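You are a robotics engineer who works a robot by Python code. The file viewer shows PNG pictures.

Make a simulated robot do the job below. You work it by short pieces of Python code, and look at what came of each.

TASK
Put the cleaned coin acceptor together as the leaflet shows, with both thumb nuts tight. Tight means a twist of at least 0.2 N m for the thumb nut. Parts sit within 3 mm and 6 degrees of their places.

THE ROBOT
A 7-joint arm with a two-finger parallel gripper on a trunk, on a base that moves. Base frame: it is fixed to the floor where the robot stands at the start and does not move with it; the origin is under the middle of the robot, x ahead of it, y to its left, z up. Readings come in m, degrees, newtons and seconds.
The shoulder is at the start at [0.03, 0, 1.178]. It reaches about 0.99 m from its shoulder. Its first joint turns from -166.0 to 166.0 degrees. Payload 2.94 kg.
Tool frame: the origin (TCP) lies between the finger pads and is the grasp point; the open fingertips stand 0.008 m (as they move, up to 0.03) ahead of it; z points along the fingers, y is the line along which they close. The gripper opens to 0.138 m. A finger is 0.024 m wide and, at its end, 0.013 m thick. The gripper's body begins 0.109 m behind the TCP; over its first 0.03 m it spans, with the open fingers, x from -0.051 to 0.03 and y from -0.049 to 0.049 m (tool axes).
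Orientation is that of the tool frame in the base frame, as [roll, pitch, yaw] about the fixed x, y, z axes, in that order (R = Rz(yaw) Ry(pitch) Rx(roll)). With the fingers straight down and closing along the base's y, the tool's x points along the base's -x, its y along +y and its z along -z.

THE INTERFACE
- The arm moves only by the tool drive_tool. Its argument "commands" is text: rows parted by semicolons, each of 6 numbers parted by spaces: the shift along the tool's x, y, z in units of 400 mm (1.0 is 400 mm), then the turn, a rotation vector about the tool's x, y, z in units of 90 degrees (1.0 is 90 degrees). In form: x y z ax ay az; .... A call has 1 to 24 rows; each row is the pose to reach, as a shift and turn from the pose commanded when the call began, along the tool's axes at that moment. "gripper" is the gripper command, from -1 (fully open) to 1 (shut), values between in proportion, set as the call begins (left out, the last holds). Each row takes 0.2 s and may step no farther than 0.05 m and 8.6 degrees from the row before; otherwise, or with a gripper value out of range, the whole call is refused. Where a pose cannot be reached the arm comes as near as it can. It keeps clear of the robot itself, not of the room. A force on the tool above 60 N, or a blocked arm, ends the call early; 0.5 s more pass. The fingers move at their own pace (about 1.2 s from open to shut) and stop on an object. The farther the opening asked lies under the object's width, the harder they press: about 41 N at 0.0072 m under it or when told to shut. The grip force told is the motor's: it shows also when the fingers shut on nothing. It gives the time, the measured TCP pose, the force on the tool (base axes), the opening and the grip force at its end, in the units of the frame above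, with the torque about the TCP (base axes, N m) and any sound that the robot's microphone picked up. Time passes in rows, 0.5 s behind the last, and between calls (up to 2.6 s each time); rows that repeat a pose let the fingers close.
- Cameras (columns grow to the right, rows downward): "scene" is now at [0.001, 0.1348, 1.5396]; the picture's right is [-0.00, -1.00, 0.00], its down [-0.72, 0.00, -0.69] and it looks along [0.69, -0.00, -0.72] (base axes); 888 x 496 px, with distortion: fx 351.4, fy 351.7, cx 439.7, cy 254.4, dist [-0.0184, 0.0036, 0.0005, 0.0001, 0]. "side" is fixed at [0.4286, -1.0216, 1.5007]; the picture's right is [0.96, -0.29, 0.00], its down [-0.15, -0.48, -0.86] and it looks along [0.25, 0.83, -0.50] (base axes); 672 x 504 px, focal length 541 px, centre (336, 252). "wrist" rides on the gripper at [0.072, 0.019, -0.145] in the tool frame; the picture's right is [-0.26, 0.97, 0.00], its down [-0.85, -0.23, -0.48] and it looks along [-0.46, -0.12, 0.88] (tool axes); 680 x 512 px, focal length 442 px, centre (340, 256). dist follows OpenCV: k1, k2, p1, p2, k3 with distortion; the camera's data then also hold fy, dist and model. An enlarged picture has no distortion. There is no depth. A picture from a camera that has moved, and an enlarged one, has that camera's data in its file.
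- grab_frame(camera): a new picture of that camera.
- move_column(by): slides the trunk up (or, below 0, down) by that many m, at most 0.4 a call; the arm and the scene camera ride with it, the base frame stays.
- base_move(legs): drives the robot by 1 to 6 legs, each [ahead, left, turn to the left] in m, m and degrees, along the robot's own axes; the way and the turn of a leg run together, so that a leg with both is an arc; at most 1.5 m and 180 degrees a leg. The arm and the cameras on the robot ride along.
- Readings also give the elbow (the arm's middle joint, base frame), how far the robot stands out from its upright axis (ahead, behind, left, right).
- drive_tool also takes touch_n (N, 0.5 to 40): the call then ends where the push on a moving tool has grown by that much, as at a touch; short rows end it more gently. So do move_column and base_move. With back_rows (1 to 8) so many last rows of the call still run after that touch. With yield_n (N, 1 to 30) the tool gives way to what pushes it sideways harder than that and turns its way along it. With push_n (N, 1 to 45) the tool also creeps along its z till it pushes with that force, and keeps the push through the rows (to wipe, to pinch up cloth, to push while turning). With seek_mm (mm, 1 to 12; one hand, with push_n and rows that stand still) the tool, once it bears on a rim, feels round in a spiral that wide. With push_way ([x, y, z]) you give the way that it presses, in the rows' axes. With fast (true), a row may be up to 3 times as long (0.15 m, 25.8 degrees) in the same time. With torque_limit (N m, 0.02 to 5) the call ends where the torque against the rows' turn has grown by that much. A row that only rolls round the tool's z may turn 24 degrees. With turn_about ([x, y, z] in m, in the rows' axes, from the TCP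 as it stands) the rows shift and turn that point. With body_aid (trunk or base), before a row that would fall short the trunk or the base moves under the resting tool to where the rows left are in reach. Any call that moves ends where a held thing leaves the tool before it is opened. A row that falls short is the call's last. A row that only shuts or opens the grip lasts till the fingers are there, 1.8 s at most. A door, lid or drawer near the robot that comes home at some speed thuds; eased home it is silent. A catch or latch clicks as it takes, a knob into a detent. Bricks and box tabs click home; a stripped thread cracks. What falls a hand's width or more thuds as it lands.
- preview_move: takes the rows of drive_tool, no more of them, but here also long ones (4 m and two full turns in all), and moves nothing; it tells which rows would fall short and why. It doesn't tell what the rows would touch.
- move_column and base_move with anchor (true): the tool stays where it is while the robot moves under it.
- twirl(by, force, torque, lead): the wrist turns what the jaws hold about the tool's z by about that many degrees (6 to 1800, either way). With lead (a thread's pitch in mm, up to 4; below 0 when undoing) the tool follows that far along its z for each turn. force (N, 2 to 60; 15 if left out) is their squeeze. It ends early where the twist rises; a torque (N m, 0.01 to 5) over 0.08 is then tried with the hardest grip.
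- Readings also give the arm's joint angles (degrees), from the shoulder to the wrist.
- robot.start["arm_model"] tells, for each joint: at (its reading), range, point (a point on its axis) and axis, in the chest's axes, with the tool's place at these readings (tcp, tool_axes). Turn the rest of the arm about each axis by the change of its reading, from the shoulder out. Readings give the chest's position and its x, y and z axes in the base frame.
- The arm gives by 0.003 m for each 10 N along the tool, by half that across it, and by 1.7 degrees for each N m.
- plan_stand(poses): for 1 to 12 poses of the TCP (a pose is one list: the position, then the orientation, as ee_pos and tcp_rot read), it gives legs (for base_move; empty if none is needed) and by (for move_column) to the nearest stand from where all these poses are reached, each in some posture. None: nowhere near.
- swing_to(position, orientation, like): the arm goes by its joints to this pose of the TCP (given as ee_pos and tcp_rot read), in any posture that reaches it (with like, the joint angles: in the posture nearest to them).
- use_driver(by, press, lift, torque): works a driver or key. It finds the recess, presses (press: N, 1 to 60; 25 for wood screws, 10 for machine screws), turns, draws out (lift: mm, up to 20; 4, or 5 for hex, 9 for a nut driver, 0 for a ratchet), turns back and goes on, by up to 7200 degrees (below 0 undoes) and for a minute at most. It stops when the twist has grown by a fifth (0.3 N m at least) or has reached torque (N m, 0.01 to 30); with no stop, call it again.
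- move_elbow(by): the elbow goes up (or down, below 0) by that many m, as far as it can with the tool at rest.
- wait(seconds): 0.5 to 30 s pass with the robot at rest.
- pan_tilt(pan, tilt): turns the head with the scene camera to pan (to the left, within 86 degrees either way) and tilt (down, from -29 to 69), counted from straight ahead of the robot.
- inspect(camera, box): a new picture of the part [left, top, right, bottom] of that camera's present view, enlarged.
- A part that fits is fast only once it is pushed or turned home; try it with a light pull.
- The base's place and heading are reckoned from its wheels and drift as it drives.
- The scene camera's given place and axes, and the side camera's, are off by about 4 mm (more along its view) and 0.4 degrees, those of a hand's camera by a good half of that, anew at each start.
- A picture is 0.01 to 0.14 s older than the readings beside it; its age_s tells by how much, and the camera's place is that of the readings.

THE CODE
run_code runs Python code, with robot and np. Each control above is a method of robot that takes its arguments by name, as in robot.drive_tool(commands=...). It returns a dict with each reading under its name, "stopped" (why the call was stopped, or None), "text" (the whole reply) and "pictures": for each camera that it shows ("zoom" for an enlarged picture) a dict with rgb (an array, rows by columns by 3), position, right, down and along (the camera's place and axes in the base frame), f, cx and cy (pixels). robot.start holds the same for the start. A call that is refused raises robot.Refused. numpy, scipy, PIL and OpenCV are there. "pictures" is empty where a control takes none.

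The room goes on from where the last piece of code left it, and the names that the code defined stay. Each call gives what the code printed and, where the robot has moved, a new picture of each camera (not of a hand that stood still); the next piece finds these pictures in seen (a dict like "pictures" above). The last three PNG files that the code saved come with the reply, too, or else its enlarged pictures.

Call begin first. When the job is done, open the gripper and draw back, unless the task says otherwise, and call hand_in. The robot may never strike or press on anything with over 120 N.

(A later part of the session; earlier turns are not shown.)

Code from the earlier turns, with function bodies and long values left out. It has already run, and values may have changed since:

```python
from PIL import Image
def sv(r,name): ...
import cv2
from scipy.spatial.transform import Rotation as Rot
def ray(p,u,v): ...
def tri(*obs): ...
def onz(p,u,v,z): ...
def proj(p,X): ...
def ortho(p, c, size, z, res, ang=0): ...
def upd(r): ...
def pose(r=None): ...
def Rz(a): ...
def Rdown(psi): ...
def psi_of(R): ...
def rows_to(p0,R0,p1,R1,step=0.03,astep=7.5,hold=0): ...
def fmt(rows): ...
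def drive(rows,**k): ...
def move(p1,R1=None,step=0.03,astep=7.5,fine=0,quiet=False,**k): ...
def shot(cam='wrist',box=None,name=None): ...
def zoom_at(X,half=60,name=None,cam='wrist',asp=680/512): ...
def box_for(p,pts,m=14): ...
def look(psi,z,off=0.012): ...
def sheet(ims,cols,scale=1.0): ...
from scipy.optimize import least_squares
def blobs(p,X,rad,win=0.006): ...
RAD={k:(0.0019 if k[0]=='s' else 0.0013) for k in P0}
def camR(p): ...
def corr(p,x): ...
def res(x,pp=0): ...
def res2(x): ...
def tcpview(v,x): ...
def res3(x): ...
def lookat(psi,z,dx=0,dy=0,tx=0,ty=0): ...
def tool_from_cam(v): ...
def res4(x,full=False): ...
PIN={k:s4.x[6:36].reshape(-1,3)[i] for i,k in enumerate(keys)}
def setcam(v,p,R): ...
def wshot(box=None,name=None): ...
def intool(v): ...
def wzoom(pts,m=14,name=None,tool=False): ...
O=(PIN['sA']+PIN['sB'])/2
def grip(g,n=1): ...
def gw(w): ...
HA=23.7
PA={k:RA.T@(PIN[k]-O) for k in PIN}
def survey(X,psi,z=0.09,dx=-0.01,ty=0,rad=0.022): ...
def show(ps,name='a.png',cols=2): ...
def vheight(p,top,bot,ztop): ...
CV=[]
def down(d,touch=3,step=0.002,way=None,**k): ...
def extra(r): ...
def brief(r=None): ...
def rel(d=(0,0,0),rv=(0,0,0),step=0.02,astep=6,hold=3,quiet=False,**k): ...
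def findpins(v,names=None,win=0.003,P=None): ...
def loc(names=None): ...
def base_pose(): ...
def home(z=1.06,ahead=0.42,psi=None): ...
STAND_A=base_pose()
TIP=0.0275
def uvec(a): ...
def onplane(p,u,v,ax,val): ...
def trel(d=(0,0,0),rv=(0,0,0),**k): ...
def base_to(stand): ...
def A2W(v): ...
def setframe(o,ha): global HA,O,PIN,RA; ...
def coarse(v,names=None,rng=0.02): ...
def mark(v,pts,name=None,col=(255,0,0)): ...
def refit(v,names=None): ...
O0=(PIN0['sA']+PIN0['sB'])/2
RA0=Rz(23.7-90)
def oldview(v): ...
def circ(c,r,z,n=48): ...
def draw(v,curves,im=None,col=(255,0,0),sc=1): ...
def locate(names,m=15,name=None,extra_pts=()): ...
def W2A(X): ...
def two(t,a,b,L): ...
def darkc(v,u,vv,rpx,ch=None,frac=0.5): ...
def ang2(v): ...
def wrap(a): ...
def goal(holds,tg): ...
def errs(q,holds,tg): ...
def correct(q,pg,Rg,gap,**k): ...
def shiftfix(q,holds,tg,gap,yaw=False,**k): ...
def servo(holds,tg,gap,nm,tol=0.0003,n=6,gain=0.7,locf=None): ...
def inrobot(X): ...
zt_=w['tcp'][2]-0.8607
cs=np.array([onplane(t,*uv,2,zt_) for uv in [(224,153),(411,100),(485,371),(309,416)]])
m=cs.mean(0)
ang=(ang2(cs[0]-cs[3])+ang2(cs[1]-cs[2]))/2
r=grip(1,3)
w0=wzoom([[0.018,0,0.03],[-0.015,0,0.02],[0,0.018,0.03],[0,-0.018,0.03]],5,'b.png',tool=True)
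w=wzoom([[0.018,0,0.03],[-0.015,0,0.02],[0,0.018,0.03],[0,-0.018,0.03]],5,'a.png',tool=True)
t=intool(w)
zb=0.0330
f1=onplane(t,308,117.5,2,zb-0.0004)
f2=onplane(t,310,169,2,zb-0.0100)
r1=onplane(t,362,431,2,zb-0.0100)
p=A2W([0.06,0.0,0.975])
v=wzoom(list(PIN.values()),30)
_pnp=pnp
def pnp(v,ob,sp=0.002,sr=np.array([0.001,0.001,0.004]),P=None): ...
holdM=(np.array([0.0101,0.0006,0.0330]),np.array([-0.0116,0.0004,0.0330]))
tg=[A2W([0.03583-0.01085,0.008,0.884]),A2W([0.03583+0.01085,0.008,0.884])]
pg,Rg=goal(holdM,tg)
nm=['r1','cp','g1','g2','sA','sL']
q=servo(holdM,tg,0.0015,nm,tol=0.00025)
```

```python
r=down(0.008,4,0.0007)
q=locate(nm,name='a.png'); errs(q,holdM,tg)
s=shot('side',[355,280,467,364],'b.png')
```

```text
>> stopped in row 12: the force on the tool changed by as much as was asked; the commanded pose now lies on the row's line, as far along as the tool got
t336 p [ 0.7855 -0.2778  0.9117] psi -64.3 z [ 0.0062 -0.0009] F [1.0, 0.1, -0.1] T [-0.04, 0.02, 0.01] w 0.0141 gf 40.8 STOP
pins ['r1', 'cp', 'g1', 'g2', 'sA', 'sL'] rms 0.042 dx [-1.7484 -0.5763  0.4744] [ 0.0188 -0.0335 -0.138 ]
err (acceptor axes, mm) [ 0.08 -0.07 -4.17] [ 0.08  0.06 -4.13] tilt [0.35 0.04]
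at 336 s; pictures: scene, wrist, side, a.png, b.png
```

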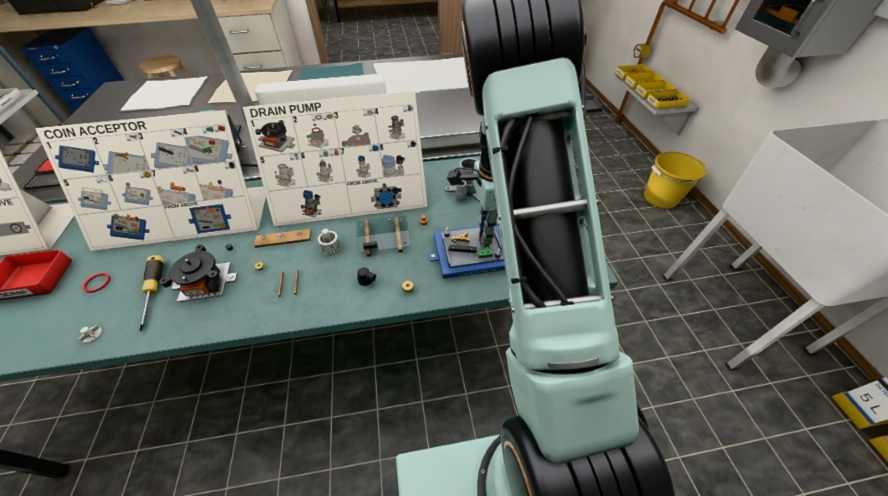

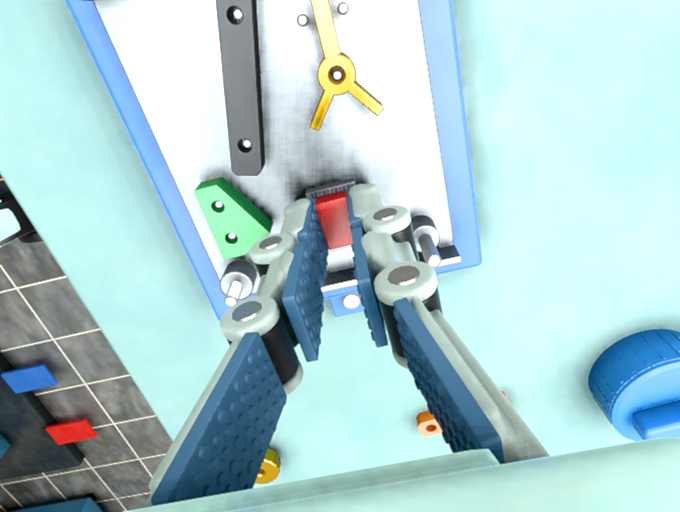

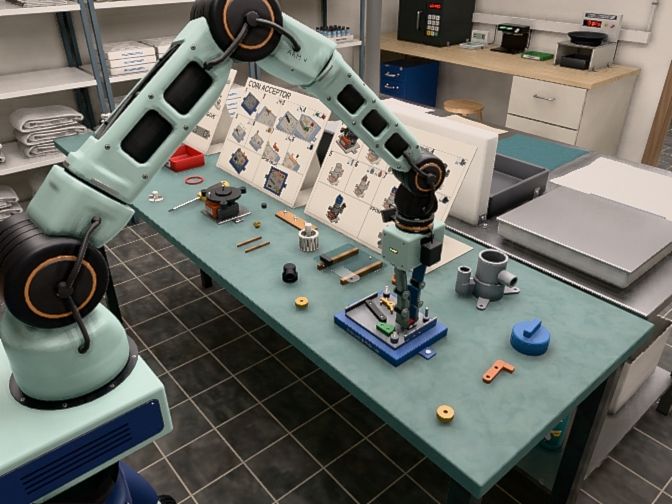

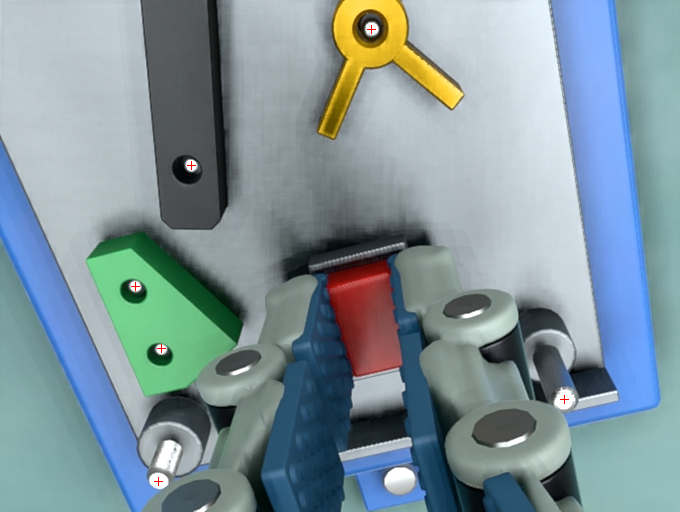

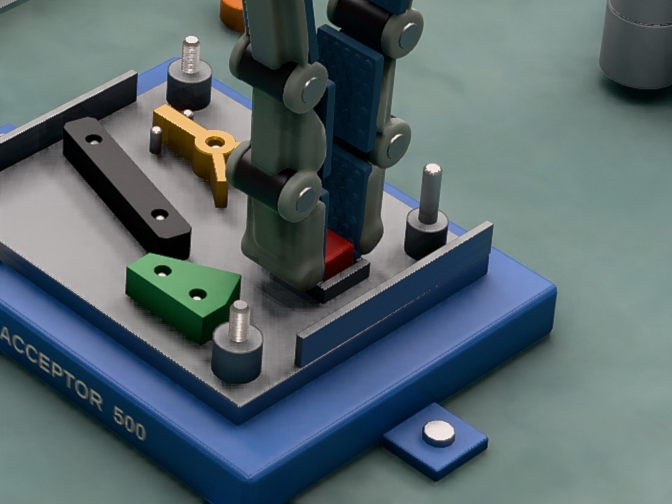

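```python
wclosed=intool(wshot())
r=grip(gw(0.018),4); brief(r)
rel([0,0,0.03],step=0.004)
grip(gw(0.1),2)
R=Rdown(HA-90)@Rot.from_euler('y',18,degrees=True).as_matrix()
rel([0,0,0.03]); move(A2W([0,0,0.88])-R@np.array([-0.02,0,0.11]),R); rel()
q=locate(list(PIN),m=25)
Image.fromarray(ortho(q,O,(0.15,0.12),0.8897,0.00015,HA)).save('a.png')
im=wclosed['rgb'].copy()
for sgn,col in ((1,(255,0,0)),(-1,(0,0,255))):
    for n,(x,y) in {'A':(81.6,7.9),'L':(79.6,-78),'B':(-25.6,-80),'p':(50,-78)}.items():
        u=proj(wclosed,[sgn*x/1000,sgn*y/1000,0.031]); print(sgn,n,u); cv2.circle(im,(int(u[0]),int(u[1])),8,col,2); cv2.putText(im,n,(int(u[0])+9,int(u[1])),0,0.6,col,2)
Image.fromarray(im).save('b.png')
```

```text
t337 p [ 0.7859 -0.2776  0.9116] psi -64.6 z [0.0032 0.0015] F [-0.86, -0.08, 0.04] T [0.04, 0.05, -0.15] w 0.0197 gf 8.0 
  >> stopped in row 5: the held thing left the tool; the commanded pose is now the measured one
t338 p [ 0.7869 -0.2769  0.9242] psi -64.5 z [0.0102 0.0029] F [0.8, 0.5, 0.3] T [-0.03, -0.02, 0.01] w 0.0176 gf 0.1 STOP
t341 p [ 0.7862 -0.2777  0.9539] psi -64.5 z [0.0102 0.0029] F [0.0, -0.4, 0.39] T [0.01, -0.01, -0.02] w 0.0996 gf 0.1 
t342 p [ 0.771  -0.2626  0.9926] psi -65.5 z [-0.132   0.2813] F [-0.1, -0.7, -0.8] T [0.05, 0.05, -0.01] w 0.0996 gf 0.5 
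t342 p [ 0.7698 -0.2636  0.9898] psi -65.5 z [-0.1343  0.282 ] F [0.29, -0.05, -0.33] T [-0.01, 0.0, -0.04] w 0.0996 gf 0.0 
pins ['sA', 'g1', 'g2', 'r1', 'r2', 'c1', 'c2', 'cp', 'sB', 'sL'] rms 0.027 dx [-0.531  -0.5165  1.211 ] [-0.0078 -0.024  -0.0441]
1 A [295.3716  -1.2277]
1 L [76.4496 74.9258]
1 B [190.0242 302.5144]
1 p [115.9689 151.219 ]
-1 A [363.1912 358.1571]
-1 L [531.1675 319.7392]
-1 B [519.3888 104.6197]
-1 p [527.1847 269.8497]
at 342 s; pictures: scene, wrist, side, a.png, b.png
```

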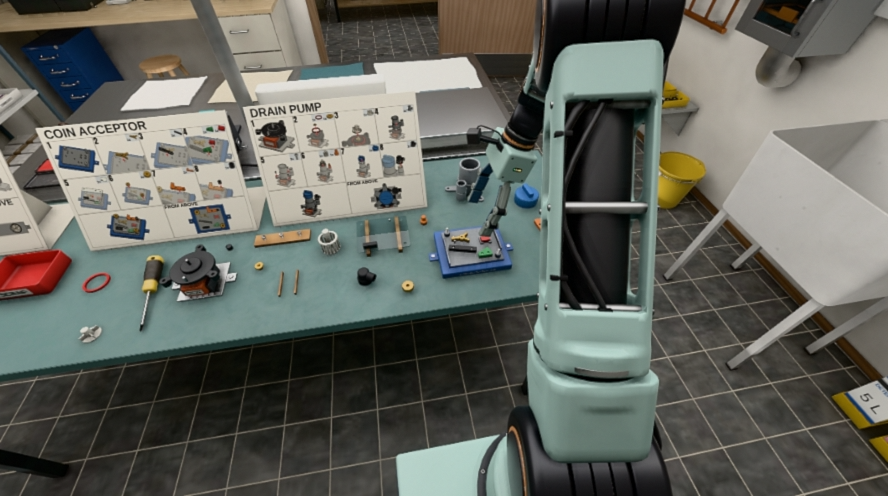

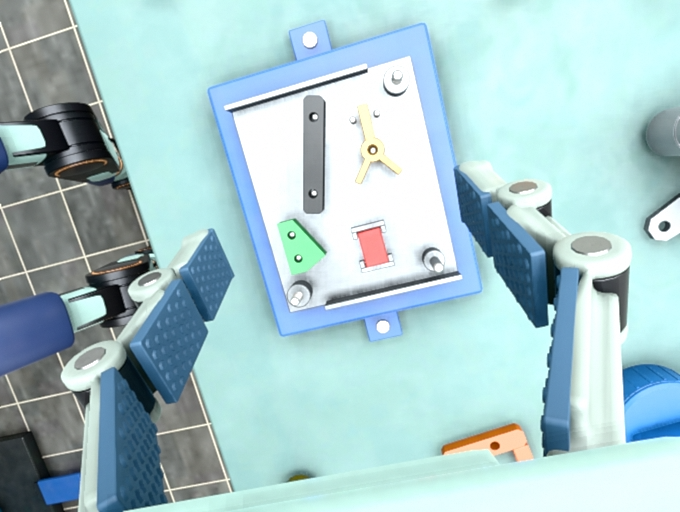

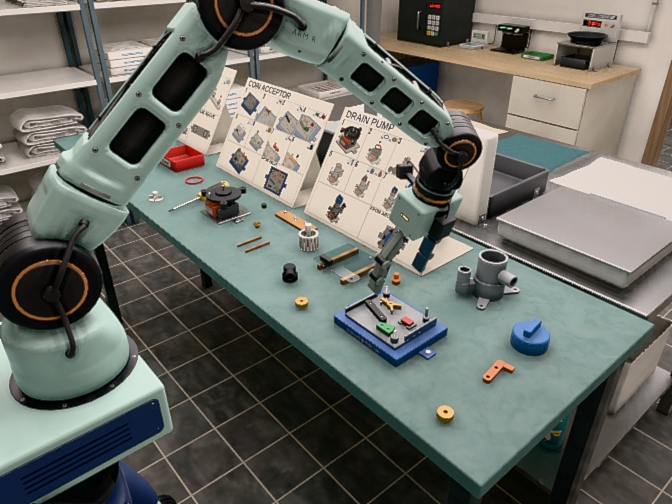

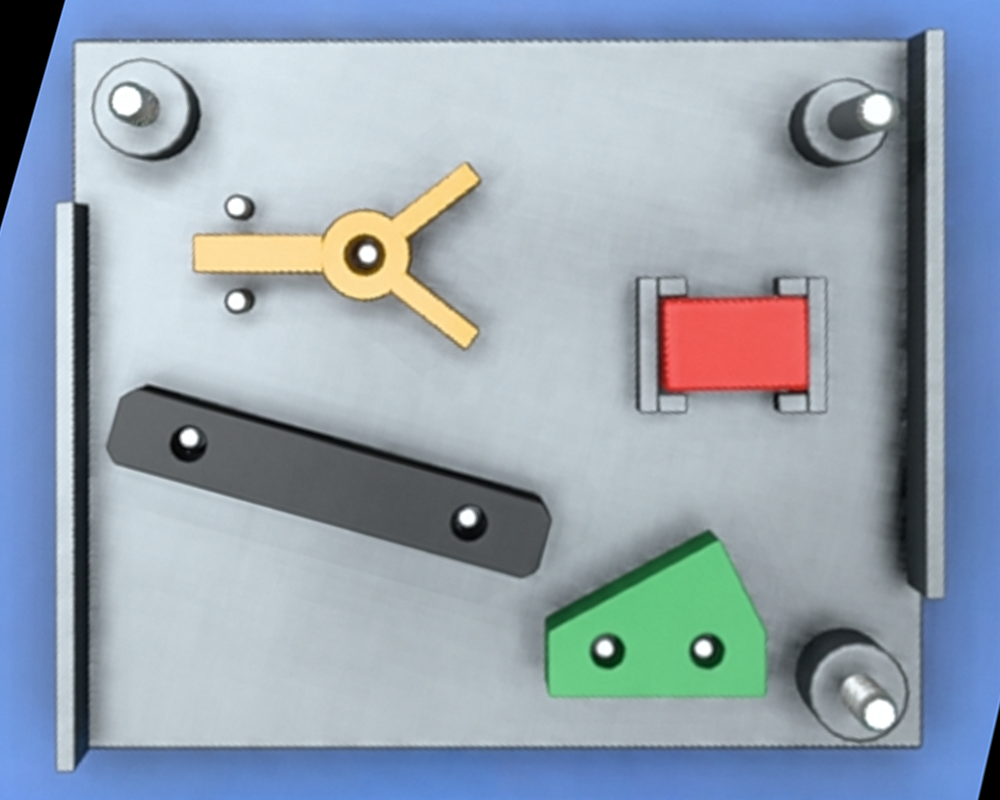

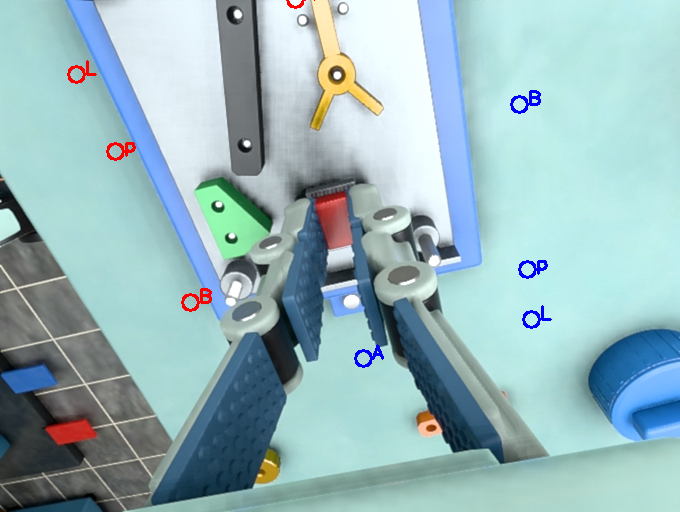

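```python
def old2new(X): return A2W(RA0.T@(np.array(X)-O0))
cA,cL,cB,cP=[old2new(x) for x in ([0.7387,-0.0912,0.869],[0.8159,-0.0552,0.869],[0.7756,0.0419,0.869],[0.8038,-0.0278,0.8758])]
hd=np.array([onz(CV[0],*uv,0.8793) for uv in [(414,90),(541,53),(548,95),(424,133)]]); print([np.linalg.norm(hd[i]-hd[i-1]) for i in range(4)])
hc=old2new(hd.mean(0)); ac=ang2(cL-cB)-ang2(PA['sL']-PA['sB']); print(hc,ac,Rz(-ac)@(hc-(cA+cB)/2))
print(np.linalg.norm(cA-cB),np.linalg.norm((PA['sA']-PA['sB'])[:2]),np.linalg.norm(cA-cL),np.linalg.norm((PA['sA']-PA['sL'])[:2]))
move(A2W([0,-0.03,1.0]),HA-90); grip(gw(0.026),2)
move([hc[0],hc[1],0.99],ac); move([hc[0],hc[1],0.925],ac,step=0.015); rel()
ws=[wzoom([X],25) for X in (cA,cL,cB,hc)]; show(ws)
```

```text
[np.float64(0.011096770959463475), np.float64(0.03423382587129435), np.float64(0.01047182376713987), np.float64(0.034168165611432176)]
[ 0.702  -0.0047  0.8793] -65.51968171265014 [-0.0323 -0.0425  0.0103]
0.13812030987512305 0.13859510513110293 0.08518121858719789 0.08578711951226019
t344 p [ 0.735  -0.2608  1.0019] psi -65.1 z [ 0.007  -0.0025] F [-0.1, 0.2, 0.0] T [-0.01, -0.03, 0.03] w 0.0996 gf 0.0 
t347 p [ 0.7025 -0.0069  0.9907] psi -65.8 z [-0.0021  0.0048] F [-0.8, -0.7, -0.5] T [-0.01, -0.02, 0.0] w 0.0258 gf 0.1 
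t349 p [ 0.7022 -0.0054  0.9252] psi -65.2 z [-0.0001 -0.0039] F [0.5, 0.0, 0.3] T [0.01, -0.02, -0.01] w 0.0258 gf 0.0 
t350 p [ 0.7023 -0.0053  0.9252] psi -65.2 z [-0.0001 -0.0039] F [0.0, -0.07, -0.2] T [0.01, 0.0, -0.03] w 0.0258 gf 0.1
at 350 s; pictures: scene, wrist, side, a.png
```

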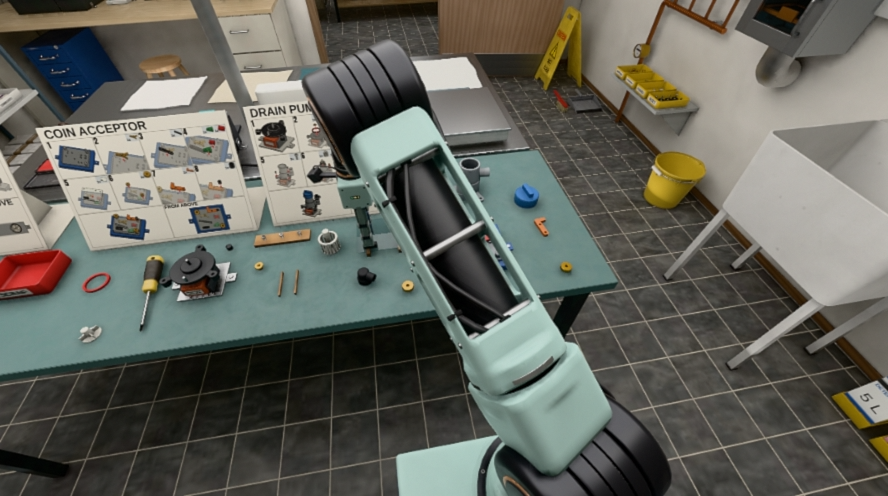

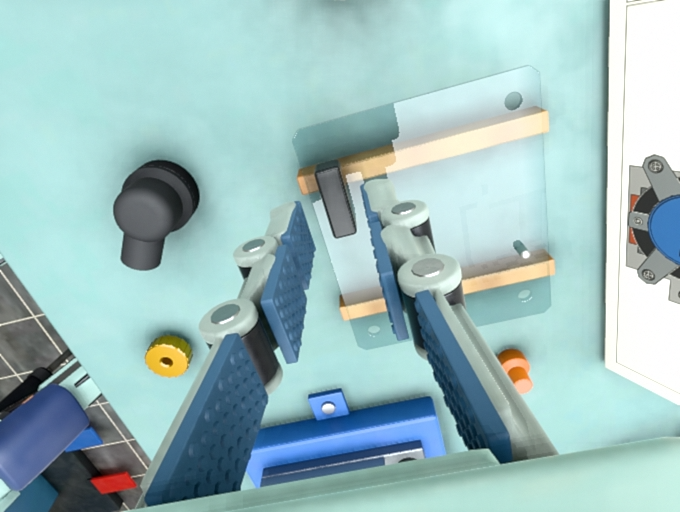

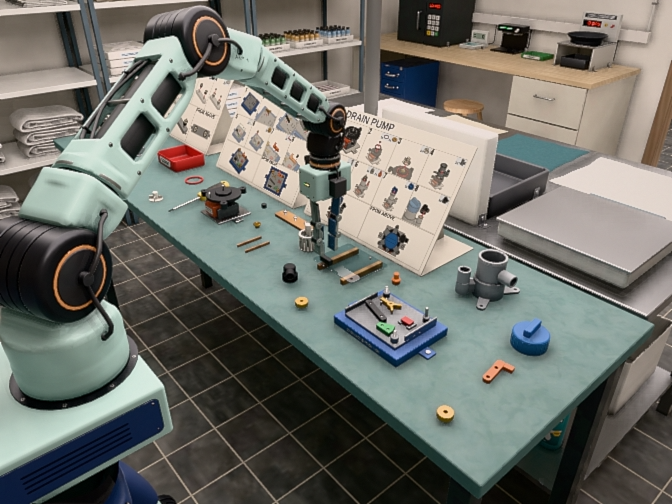

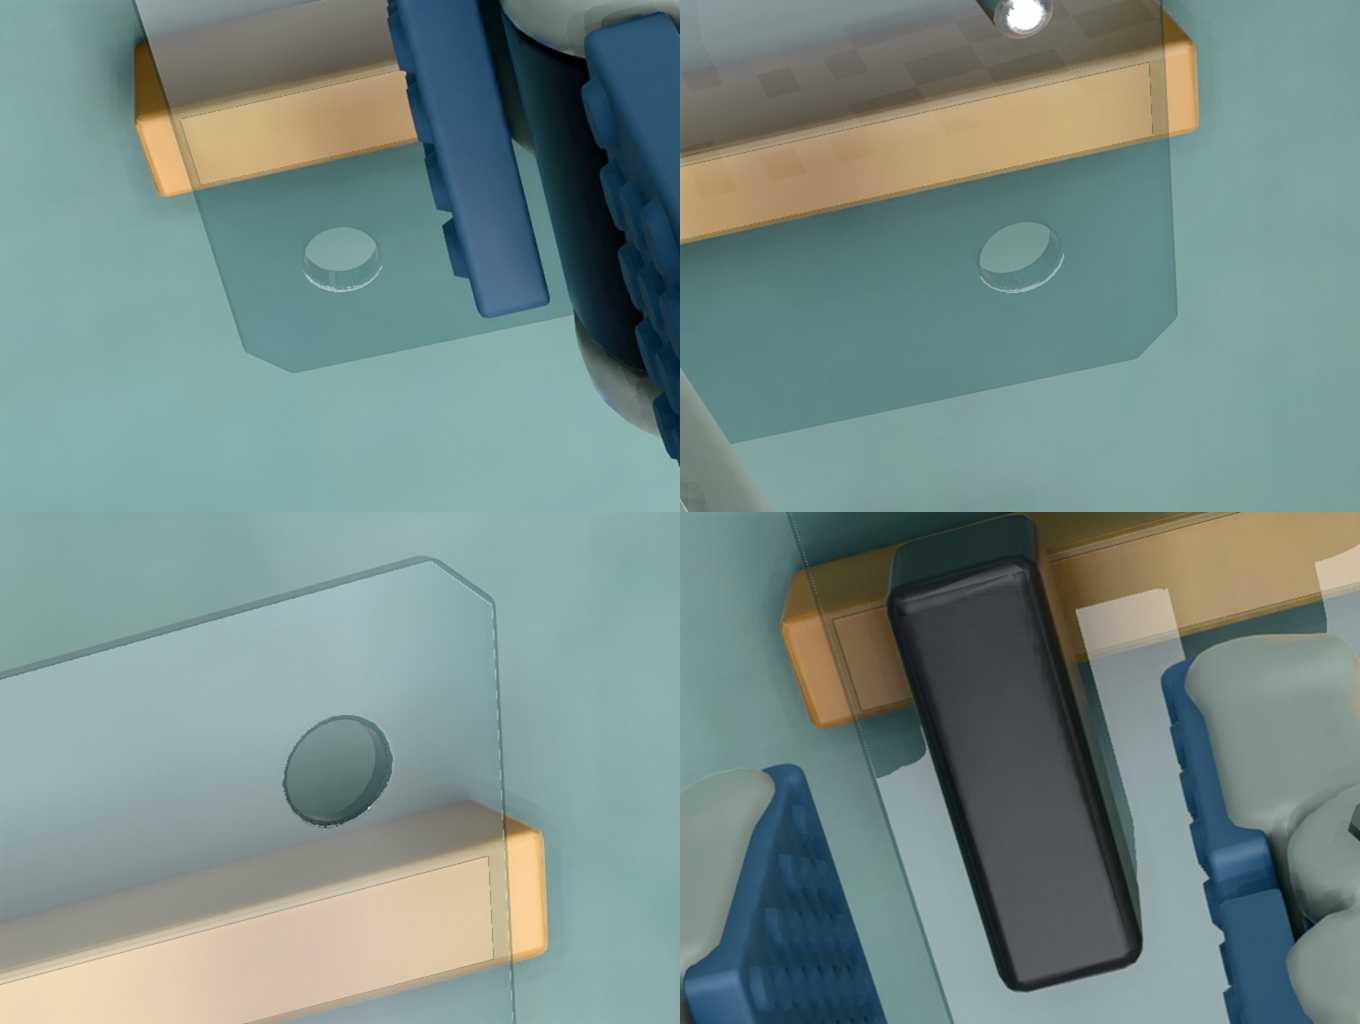

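```python
def fitcover(ws,uvs,names=('sA','sL','sB'),tilt=False,x0=None):
    # cover frame = acceptor xy axes, z=0 on its top face ; pose in the tool frame
    B0=np.diag([-1.,1,-1])
    def T(x): return Rot.from_rotvec([x[4],x[5],x[3]]).as_matrix()@B0,x[:3]
    def f(x):
        R,t=T(x); out=[]
        for v,uv,k in zip(ws,uvs,names):
            tv=intool(v); X=R@np.r_[PA[k][:2],0]+t; out+=list((proj(tv,X)-uv)/tv['f']*((X-tv['position'])@tv['along'])/0.00005)
        return np.r_[out,x[4:6]/(0.01 if tilt else 0.001)]
    s=least_squares(f,[-0.032,0.042,0.04,0,0,0],x_scale=0.001); print('cover fit',s.x[:3]*1000,np.degrees(s.x[3:]),'res mm',np.round(s.fun[:-2]*0.05,2)); return T(s.x)
Rc,tc=fitcover(ws[:3],[(342.5,259),(341.5,257),(337.5,259)])
print('top z',ws[0]['tcp'][2]-tc[2])
t=intool(ws[3]); hz=tc[2]-0.0105
hd=np.array([onplane(t,u-680,v-512,2,hz) for u,v in [(888,592),(1036,552),(1143,962),(1007,995)]]); print(hd,hd.mean(0))
X=onplane(t,1030-680,552-512,2,hz); o,d=ray(t,1030-680,515-512); s_=((X-o)[:2]@d[:2])/(d[:2]@d[:2]); print('handle h',(o+s_*d)[2]-hz)
```

```text
cover fit [-32.7879  42.512   57.5645] [ 0.1584 -0.0207 -0.0519] res mm [-0.11  0.03  0.09 -0.12  0.02  0.09]
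top z 0.868022948071769
[[ 0.0161 -0.0059  0.0471]
 [ 0.0161  0.0056  0.0471]
 [-0.0186  0.005   0.0471]
 [-0.0186 -0.0063  0.0471]] [-0.0012 -0.0004  0.0471]
handle h 0.009602706209994281
at 350 s; pictures: none, as the robot has not moved
```

```python
trel([-0.003,-0.0006,0.015],step=0.005)
trel([0,0,0.0128],step=0.002,touch_n=3)
r=grip(gw(0.009),3); brief(r)
r=grip(1,3); brief(r)
def coverpts(Rc,tc): return [Rc@np.r_[PA[k][:2],0]+tc for k in ('sA','sL','sB')]
tc2=tc-[-0.003,-0.0006,0.0278]
rel([0,0,0.004],step=0.001)
rel([0,0,0.03],step=0.004)
ws=[wzoom([X],25,tool=True) for X in coverpts(Rc,tc2)]
show(ws+[wzoom([[0,0,0.02]],50,tool=True)])
s=shot('side',[295,215,407,299],'b.png')
```

```text
t351 p [ 0.7035 -0.006   0.9104] psi -65.2 z [-0.0001 -0.0039] F [0.24, 0.08, -0.18] T [-0.02, 0.03, 0.03] w 0.0258 gf 0.0 
t353 p [ 0.7043 -0.0058  0.8971] psi -65.2 z [-0.0001 -0.0039] F [0.2, 0.02, -0.2] T [-0.01, 0.02, -0.02] w 0.0258 gf 0.0 
t354 p [ 0.7039 -0.0058  0.897 ] psi -65.2 z [-0.0001 -0.0039] F [0.21, -0.14, 0.01] T [-0.03, -0.01, 0.0] w 0.0119 gf 16.6 
t355 p [ 0.7038 -0.0058  0.8969] psi -65.2 z [-0.0001 -0.0039] F [0.28, -0.11, 0.13] T [-0.01, 0.02, 0.01] w 0.0119 gf 40.9 
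t357 p [ 0.7014 -0.0066  0.9005] psi -65.2 z [-0.0001 -0.0039] F [-0.01, 0.09, -0.6] T [0.01, 0.0, 0.03] w 0.0119 gf 40.3 
t359 p [ 0.703  -0.0068  0.932 ] psi -65.2 z [-0.0001 -0.0039] F [0.06, -0.28, -0.63] T [-0.03, -0.01, -0.03] w 0.0119 gf 41.2
at 359 s; pictures: scene, wrist, side, a.png, b.png
```

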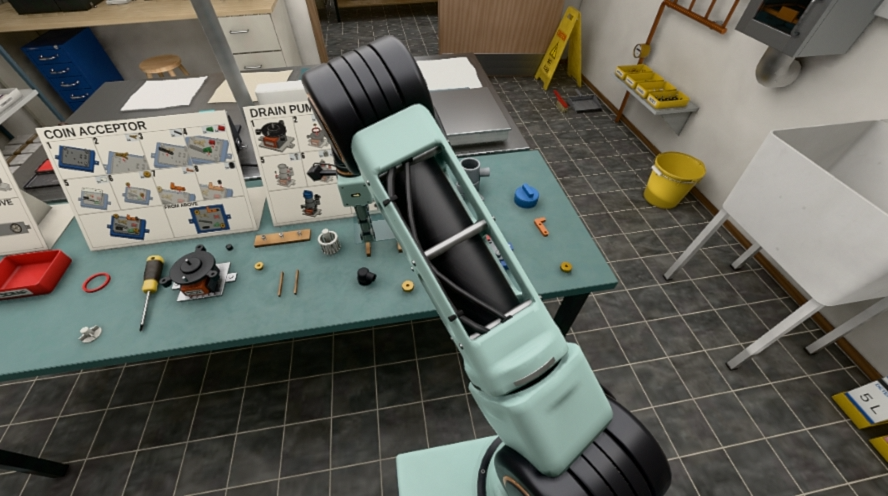

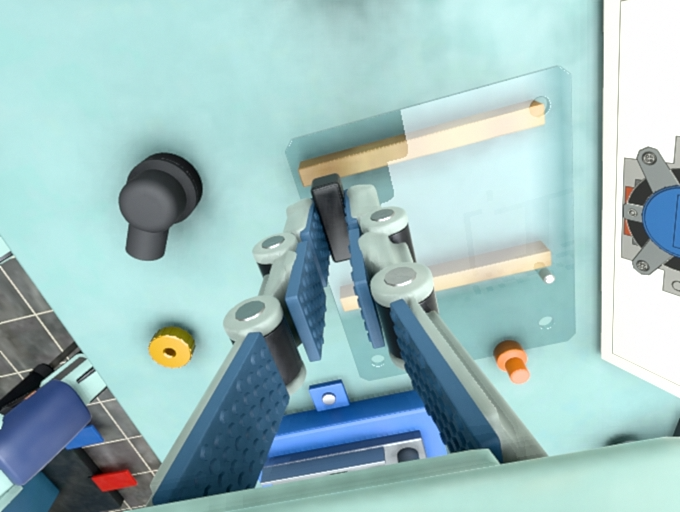

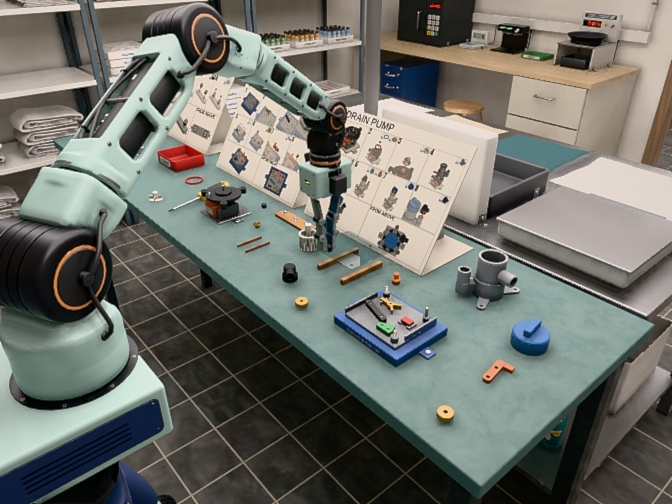

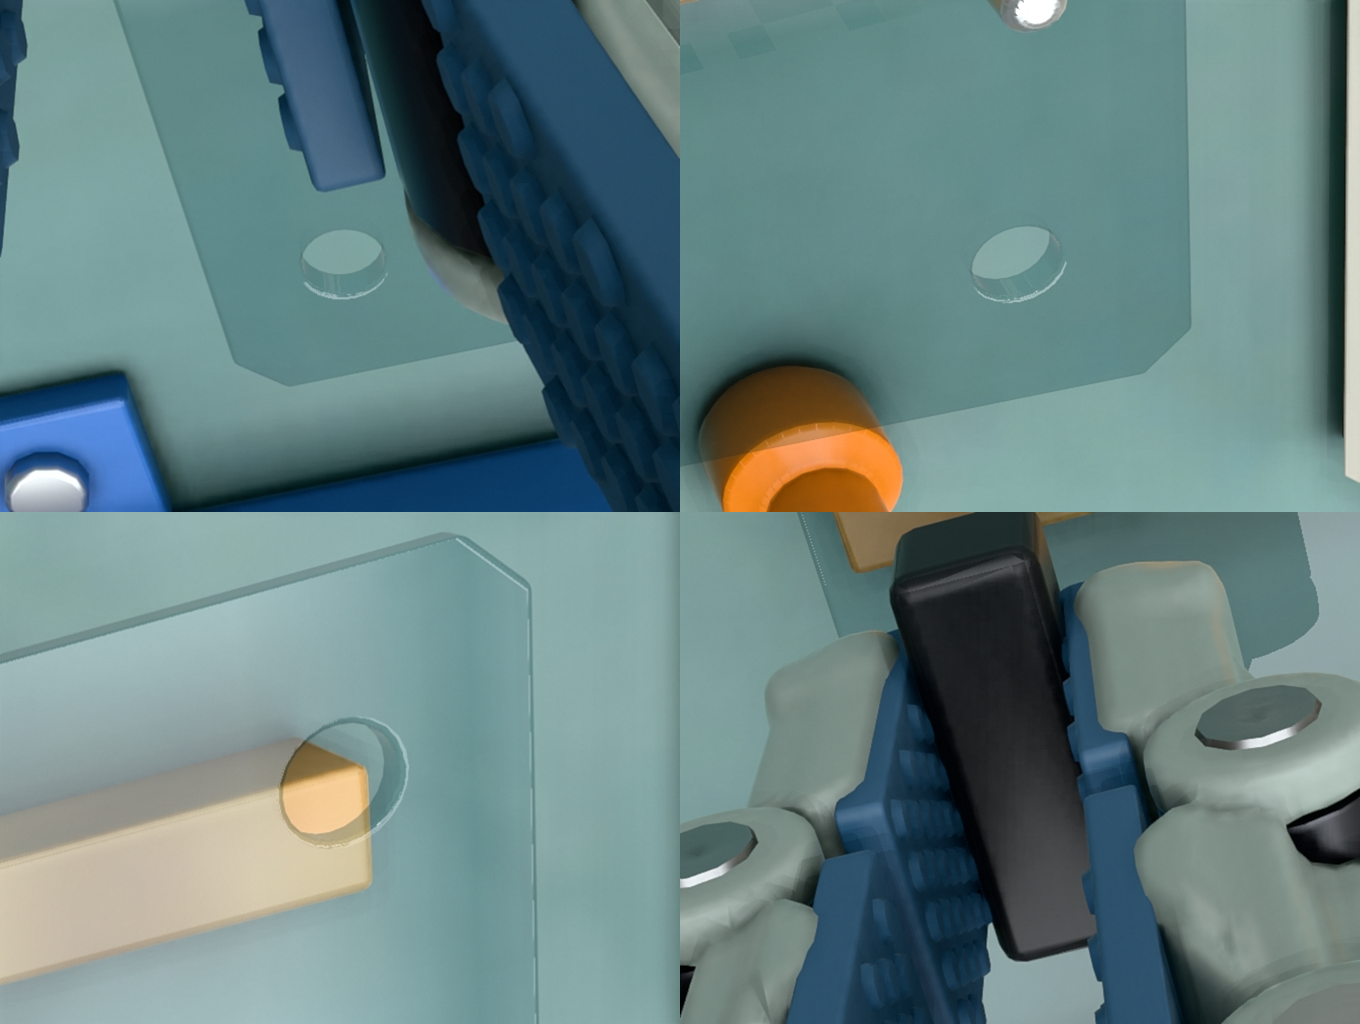

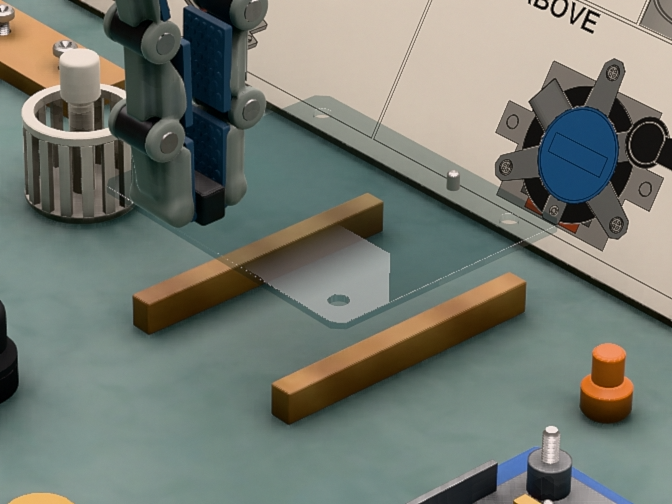

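```python
Rc,tc=fitcover(ws,[(343,263.5),(338.5,263.5),(344,270)],tilt=True)
Rc0,tc0=fitcover(ws,[(343,263.5),(338.5,263.5),(344,270)],tilt=False)
holdC=[X+[0,0,0.003] for X in coverpts(Rc,tc)]; print(np.array(holdC)*1000); print((np.array(coverpts(Rc0,tc0))+[0,0,0.003])*1000)
holdC=[holdC[0],holdC[2],holdC[1]]
tg=[np.r_[PIN[k][:2],0.9098] for k in ('sA','sB','sL')]
pg,Rg=goal(holdC,tg); print(pg,psi_of(Rg))
rel([-0.015,-0.007,0.04],step=0.01)
move([pg[0],pg[1],0.972],Rg,step=0.015); move(pg+[0,0,0.015],Rg,step=0.006); rel()
nm=['r1','r2','cp','c1','c2','sB','sL','sA','g1','g2']
q=locate(nm,name='a.png'); errs(q,holdC,tg)
s=shot('side',[335,270,447,354],'b.png')
```

```text
cover fit [-30.5751  43.398   30.5834] [ 0.5459  0.3346 -0.6316] res mm [-0.02 -0.    0.02 -0.02 -0.    0.02]
cover fit [-30.4078  43.0722  29.8694] [ 0.266   0.0273 -0.021 ] res mm [-0.08 -0.01  0.09 -0.05 -0.01  0.06]
[[-83.8809  -0.873   32.7363]
 [-82.541   84.902   33.2566]
 [ 22.7307  87.669   34.4305]]
[[-83.934   -0.9404  32.8288]
 [-82.1722  84.8286  32.8703]
 [ 23.1183  87.0847  32.9099]]
[ 0.7104 -0.2408  0.9433] -64.7746652910877
t361 p [ 0.689  -0.014   0.9711] psi -65.2 z [-0.0001 -0.0039] F [0.15, -0.28, -0.19] T [0.02, 0.04, 0.0] w 0.0119 gf 40.7 
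t365 p [ 0.7076 -0.2405  0.9717] psi -64.6 z [-0. -0.] F [0.1, -0.4, -1.6] T [-0.01, 0.04, 0.0] w 0.0119 gf 41.0 
t366 p [ 0.7123 -0.2395  0.9572] psi -65.2 z [0.0063 0.0029] F [0.7, -0.8, -0.9] T [0.01, 0.01, -0.03] w 0.0119 gf 41.4 
t367 p [ 0.7122 -0.2396  0.9573] psi -65.2 z [0.0055 0.0006] F [-0.31, -0.15, -0.34] T [0.02, 0.06, -0.01] w 0.0119 gf 40.9 
pins ['r1', 'r2', 'cp', 'c1', 'c2', 'sB'] rms 0.201 dx [-0.8683 -1.2509 -0.9602] [-0.0006 -0.0112 -0.0542]
err (acceptor axes, mm) [ 0.52  0.   14.11] [ 1.31  0.95 12.8 ] [ 1.28  0.02 14.09] tilt [0.33 0.08]
at 367 s; pictures: scene, wrist, side, a.png, b.png
```

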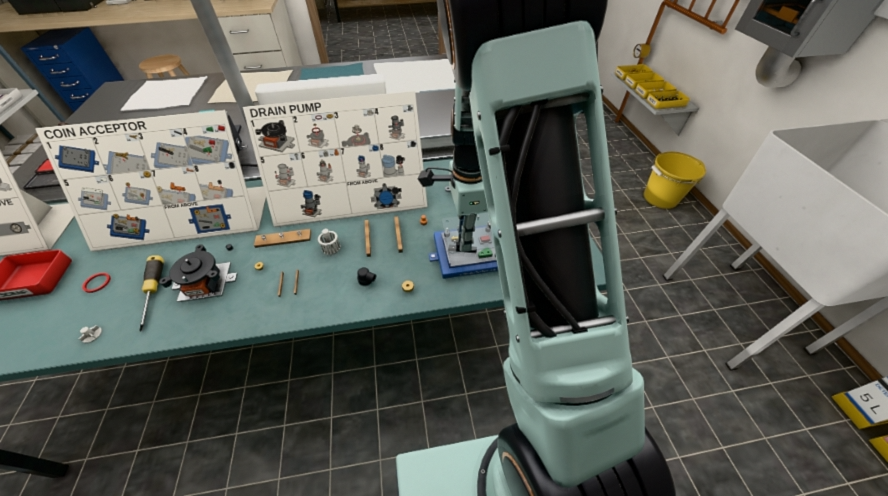

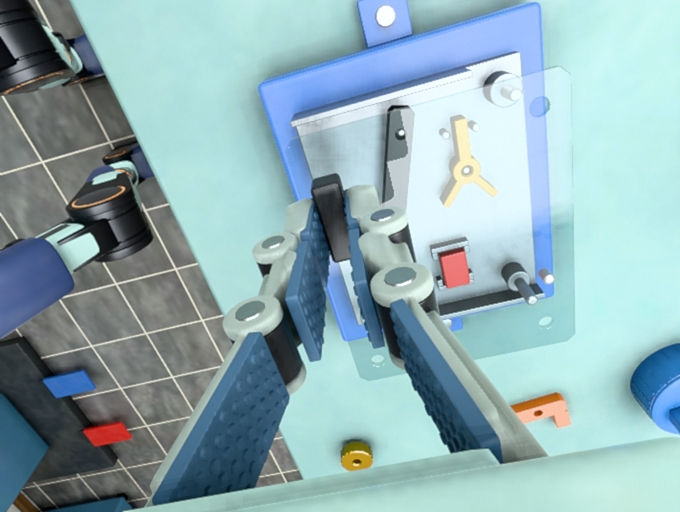

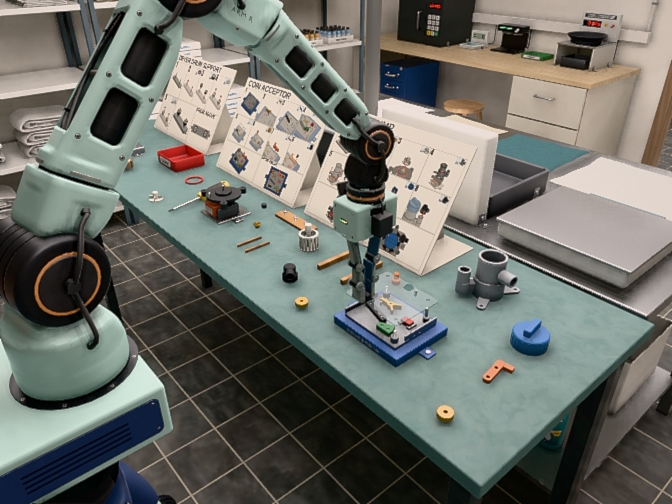

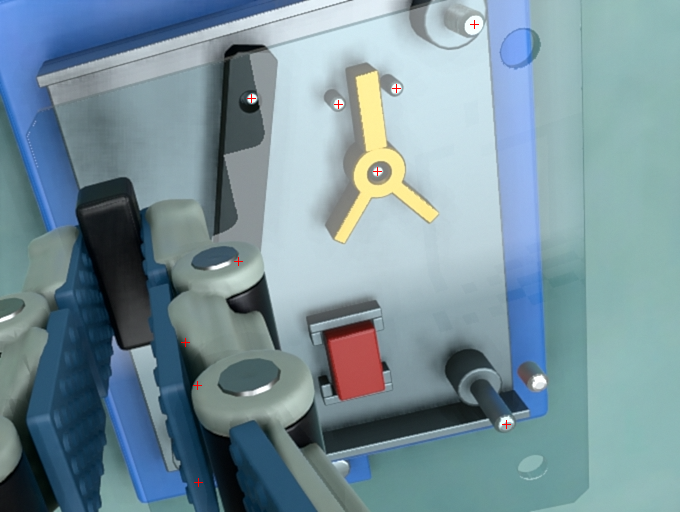

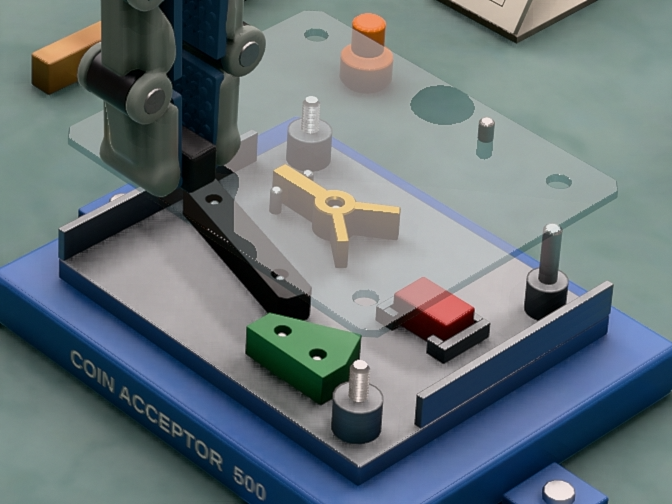

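```python
def findpins(v,names=None,win=0.003,P=None):
    P=P or PIN; out={}
    for k in (names or P):
        b=blobs(v,P[k],RAD[k],win)
        if b is not None and (0.6 if k=='sL' else 0.7)*RAD[k]<b[2]<1.25*RAD[k]: out[k]=b[:2]
    return out
def bigcrop(v,uvs,h=22,sc=8):
    out=[]
    for u,vv in uvs:
        u,vv=int(u),int(vv); c=cv2.copyMakeBorder(v['rgb'],h,h,h,h,cv2.BORDER_CONSTANT)[vv:vv+2*h,u:u+2*h]
        c=cv2.resize(c,None,fx=sc,fy=sc,interpolation=cv2.INTER_CUBIC)
        for k in range(0,2*h,5):
            cv2.line(c,(k*sc+sc//2,0),(k*sc+sc//2,6),(255,0,0),1); cv2.line(c,(0,k*sc+sc//2),(6,k*sc+sc//2),(255,0,0),1)
        cv2.putText(c,'%d,%d'%(u-h,vv-h),(10,22),0,0.6,(255,0,0),1); out.append(c)
    return out
Image.fromarray(sheet(bigcrop(s,[(360,365),(311,100),(552,229),(366,298),(316,35),(559,182),(213,199),(317,354)]),4)).save('a.png')
SS=s
nm=['r2','cp','c1','c2','sB','sL']
q=locate(nm); errs(q,holdC,tg)
```

```text
pins ['r2', 'cp', 'c1', 'c2', 'sB', 'sL'] rms 0.070 dx [-1.5343 -0.8601  0.9098] [-0.0386 -0.0476 -0.0824]
err (acceptor axes, mm) [-0.08 -0.47 16.05] [ 0.75  0.53 14.68] [ 0.72 -0.45 16.05] tilt [0.37 0.04]
at 367 s; pictures: a.png
```

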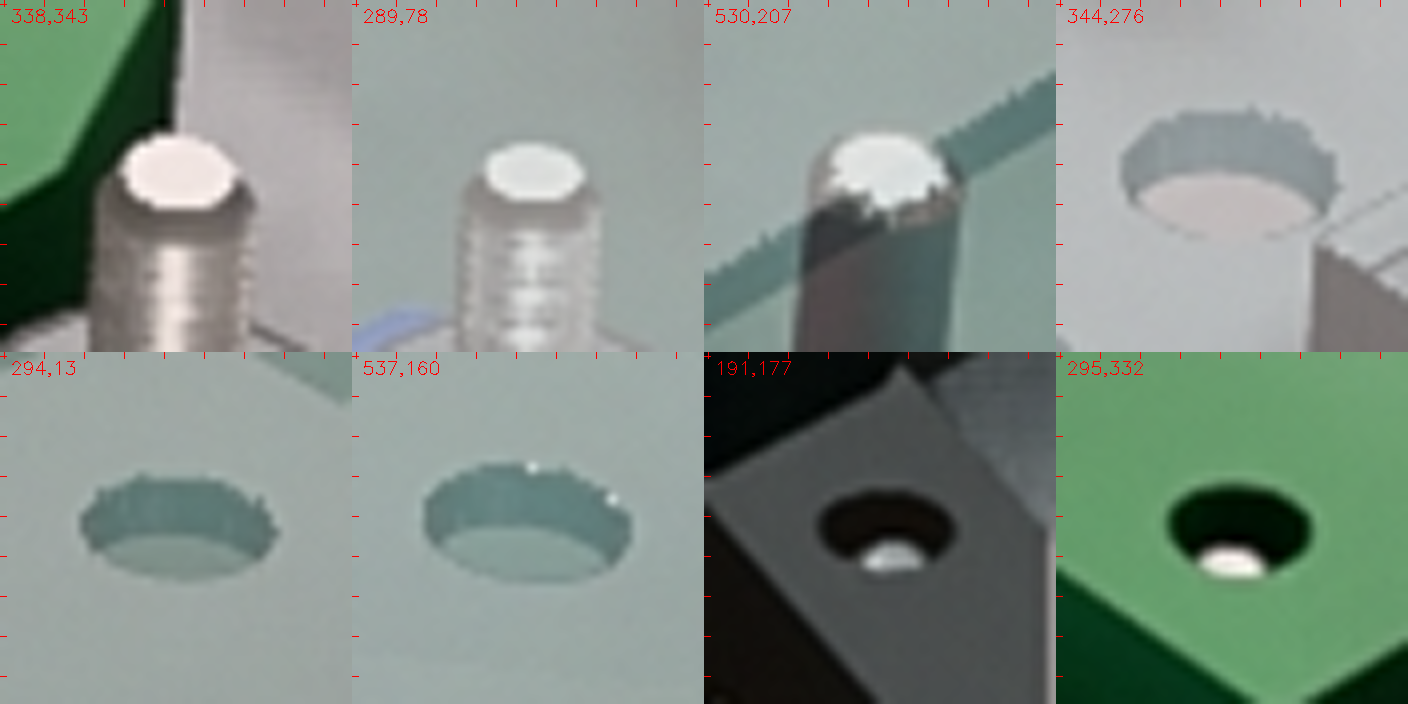

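```python
def regside(s,ob):
    def mk(x):
        q=dict(s); R=Rot.from_rotvec(x[3:]).as_matrix(); q['position']=s['position']+x[:3]
        for k in ('right','down','along'): q[k]=R@s[k]
        return q
    def f(x): q=mk(x); return np.r_[np.ravel([(proj(q,PIN[k])-ob[k])/0.2 for k in ob]),x[:3]/0.01,x[3:]/0.012]
    so=least_squares(f,np.zeros(6),x_scale=0.001); print('side fit',so.x[:3]*1000,np.degrees(so.x[3:]),np.round(so.fun[:-6]*0.2,2)); return mk(so.x)
SOB={'sA':(359.8,363.9),'sB':(311.3,99.05),'sL':(552.55,227.8)}
SR=regside(SS,SOB)
newh=[]
for k,v,uvw,uvs in [('sA',ws[0],(343,263.5),(365.2,297.3)),('sB',ws[2],(344,270),(315.9,34.55)),('sL',ws[1],(338.5,263.5),(558.55,180.9))]:
    X,e=tri((setcam(v,q['tcp'],q['R']),*uvw),(SR,*uvs)); h=q['R'].T@(X-q['tcp'])+[0,0,0.003]; newh.append(h); print(k,(W2A(X)-PA[k])*1000,np.round(e,5),h*1000)
print(np.array(holdC)*1000)
```

```text
side fit [15.7668 10.7238 -3.3876] [0.084  0.0766 1.2558] [ 0.04 -0.02 -0.01 -0.   -0.03  0.02]
sA [ 0.9188 -0.5905 25.0704] [0. 0.] [-84.8865  -0.9825  33.8452]
sB [ 0.4932  0.1795 25.4068] [0.0001 0.0001] [22.9801 87.3384 33.7869]
sL [ 1.0815 -0.4722 18.4887] [0.0002 0.0002] [-82.9077  84.8977  33.8494]
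[[-83.8809  -0.873   32.7363]
 [ 22.7307  87.669   34.4305]
 [-82.541   84.902   33.2566]]
at 367 s; pictures: none, as the robot has not moved
```

```python
holdC=[np.array(x)/1000 for x in [(-84.45,-0.96,33.4),(23.05,87.2,33.4),(-82.6,84.85,33.4)]]
errs(q,holdC,tg)
shiftfix(q,holdC,tg,0.007,yaw=True)
q=servo(holdC,tg,0.0018,nm,tol=0.0003)
s=shot('side',[335,270,447,354],'b.png')
show([wzoom([q['tcp']+q['R']@h],25) for h in holdC])
```

```text
err (acceptor axes, mm) [ 0.49 -0.55 15.39] [ 0.43  0.06 15.7 ] [ 0.78 -0.5  15.91] tilt [0.37 0.04]
t368 p [ 0.7115 -0.2406  0.9487] psi -65.3 z [0.0048 0.0022] F [-0.11, 0.14, -1.3] T [0.02, 0.03, -0.01] w 0.0119 gf 40.5 
pins ['r2', 'cp', 'c1', 'c2', 'sB', 'sL'] rms 0.065 dx [-0.7267 -0.3118  1.0587] [-0.0375 -0.0503 -0.0739]
err (acceptor axes, mm) [ 0.83 -0.69  6.84] [ 0.77 -0.08  7.17] [ 1.12 -0.64  7.4 ] tilt [0.4  0.04]
pins ['r2', 'cp', 'c1', 'c2', 'sB', 'sL'] rms 0.067 dx [-0.1929 -1.0164  1.338 ] [-0.0419 -0.0519 -0.1147]
err (acceptor axes, mm) [-0.05 -0.73  1.2 ] [-0.12 -0.13  1.72] [ 0.23 -0.68  1.92] tilt [0.49 0.09]
pins ['r2', 'cp', 'c1', 'c2', 'sB', 'sL'] rms 0.066 dx [-1.127  -0.3783  1.1755] [-0.0394 -0.0512 -0.0796]
err (acceptor axes, mm) [-0.15  0.53  1.71] [-0.93  0.25  2.21] [-0.57  0.56  2.24] tilt [0.34 0.13]
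pins ['r2', 'cp', 'c1', 'c2', 'sB', 'sL'] rms 0.067 dx [-1.1073 -0.3818  1.1698] [-0.0405 -0.0506 -0.0611]
err (acceptor axes, mm) [-0.18  0.48  1.65] [-0.99  0.17  2.15] [-0.63  0.51  2.19] tilt [0.34 0.13]
pins ['r2', 'cp', 'c1', 'c2', 'sB', 'sL'] rms 0.068 dx [-1.772  -0.6973  0.7134] [-0.0422 -0.0495 -0.0984]
err (acceptor axes, mm) [1.16 0.23 1.65] [ 0.31 -0.13  2.07] [0.68 0.25 2.21] tilt [0.38 0.08]
pins ['r2', 'cp', 'c1', 'c2', 'sB', 'sL'] rms 0.067 dx [-1.6029 -0.5938  0.7271] [-0.0416 -0.05   -0.1121]
err (acceptor axes, mm) [ 0.47 -0.75  1.51] [-0.35 -1.08  1.92] [ 0.02 -0.72  2.02] tilt [0.34 0.09]
pins ['r2', 'cp', 'c1', 'c2', 'sB', 'sL'] rms 0.062 dx [-0.7201 -0.1064  1.0039] [-0.0383 -0.0494 -0.1464]
err (acceptor axes, mm) [0.34 0.23 1.35] [-0.45 -0.06  1.78] [-0.09  0.26  1.89] tilt [0.36 0.09]
at 376 s; pictures: scene, wrist, side, b.png, a.png
```

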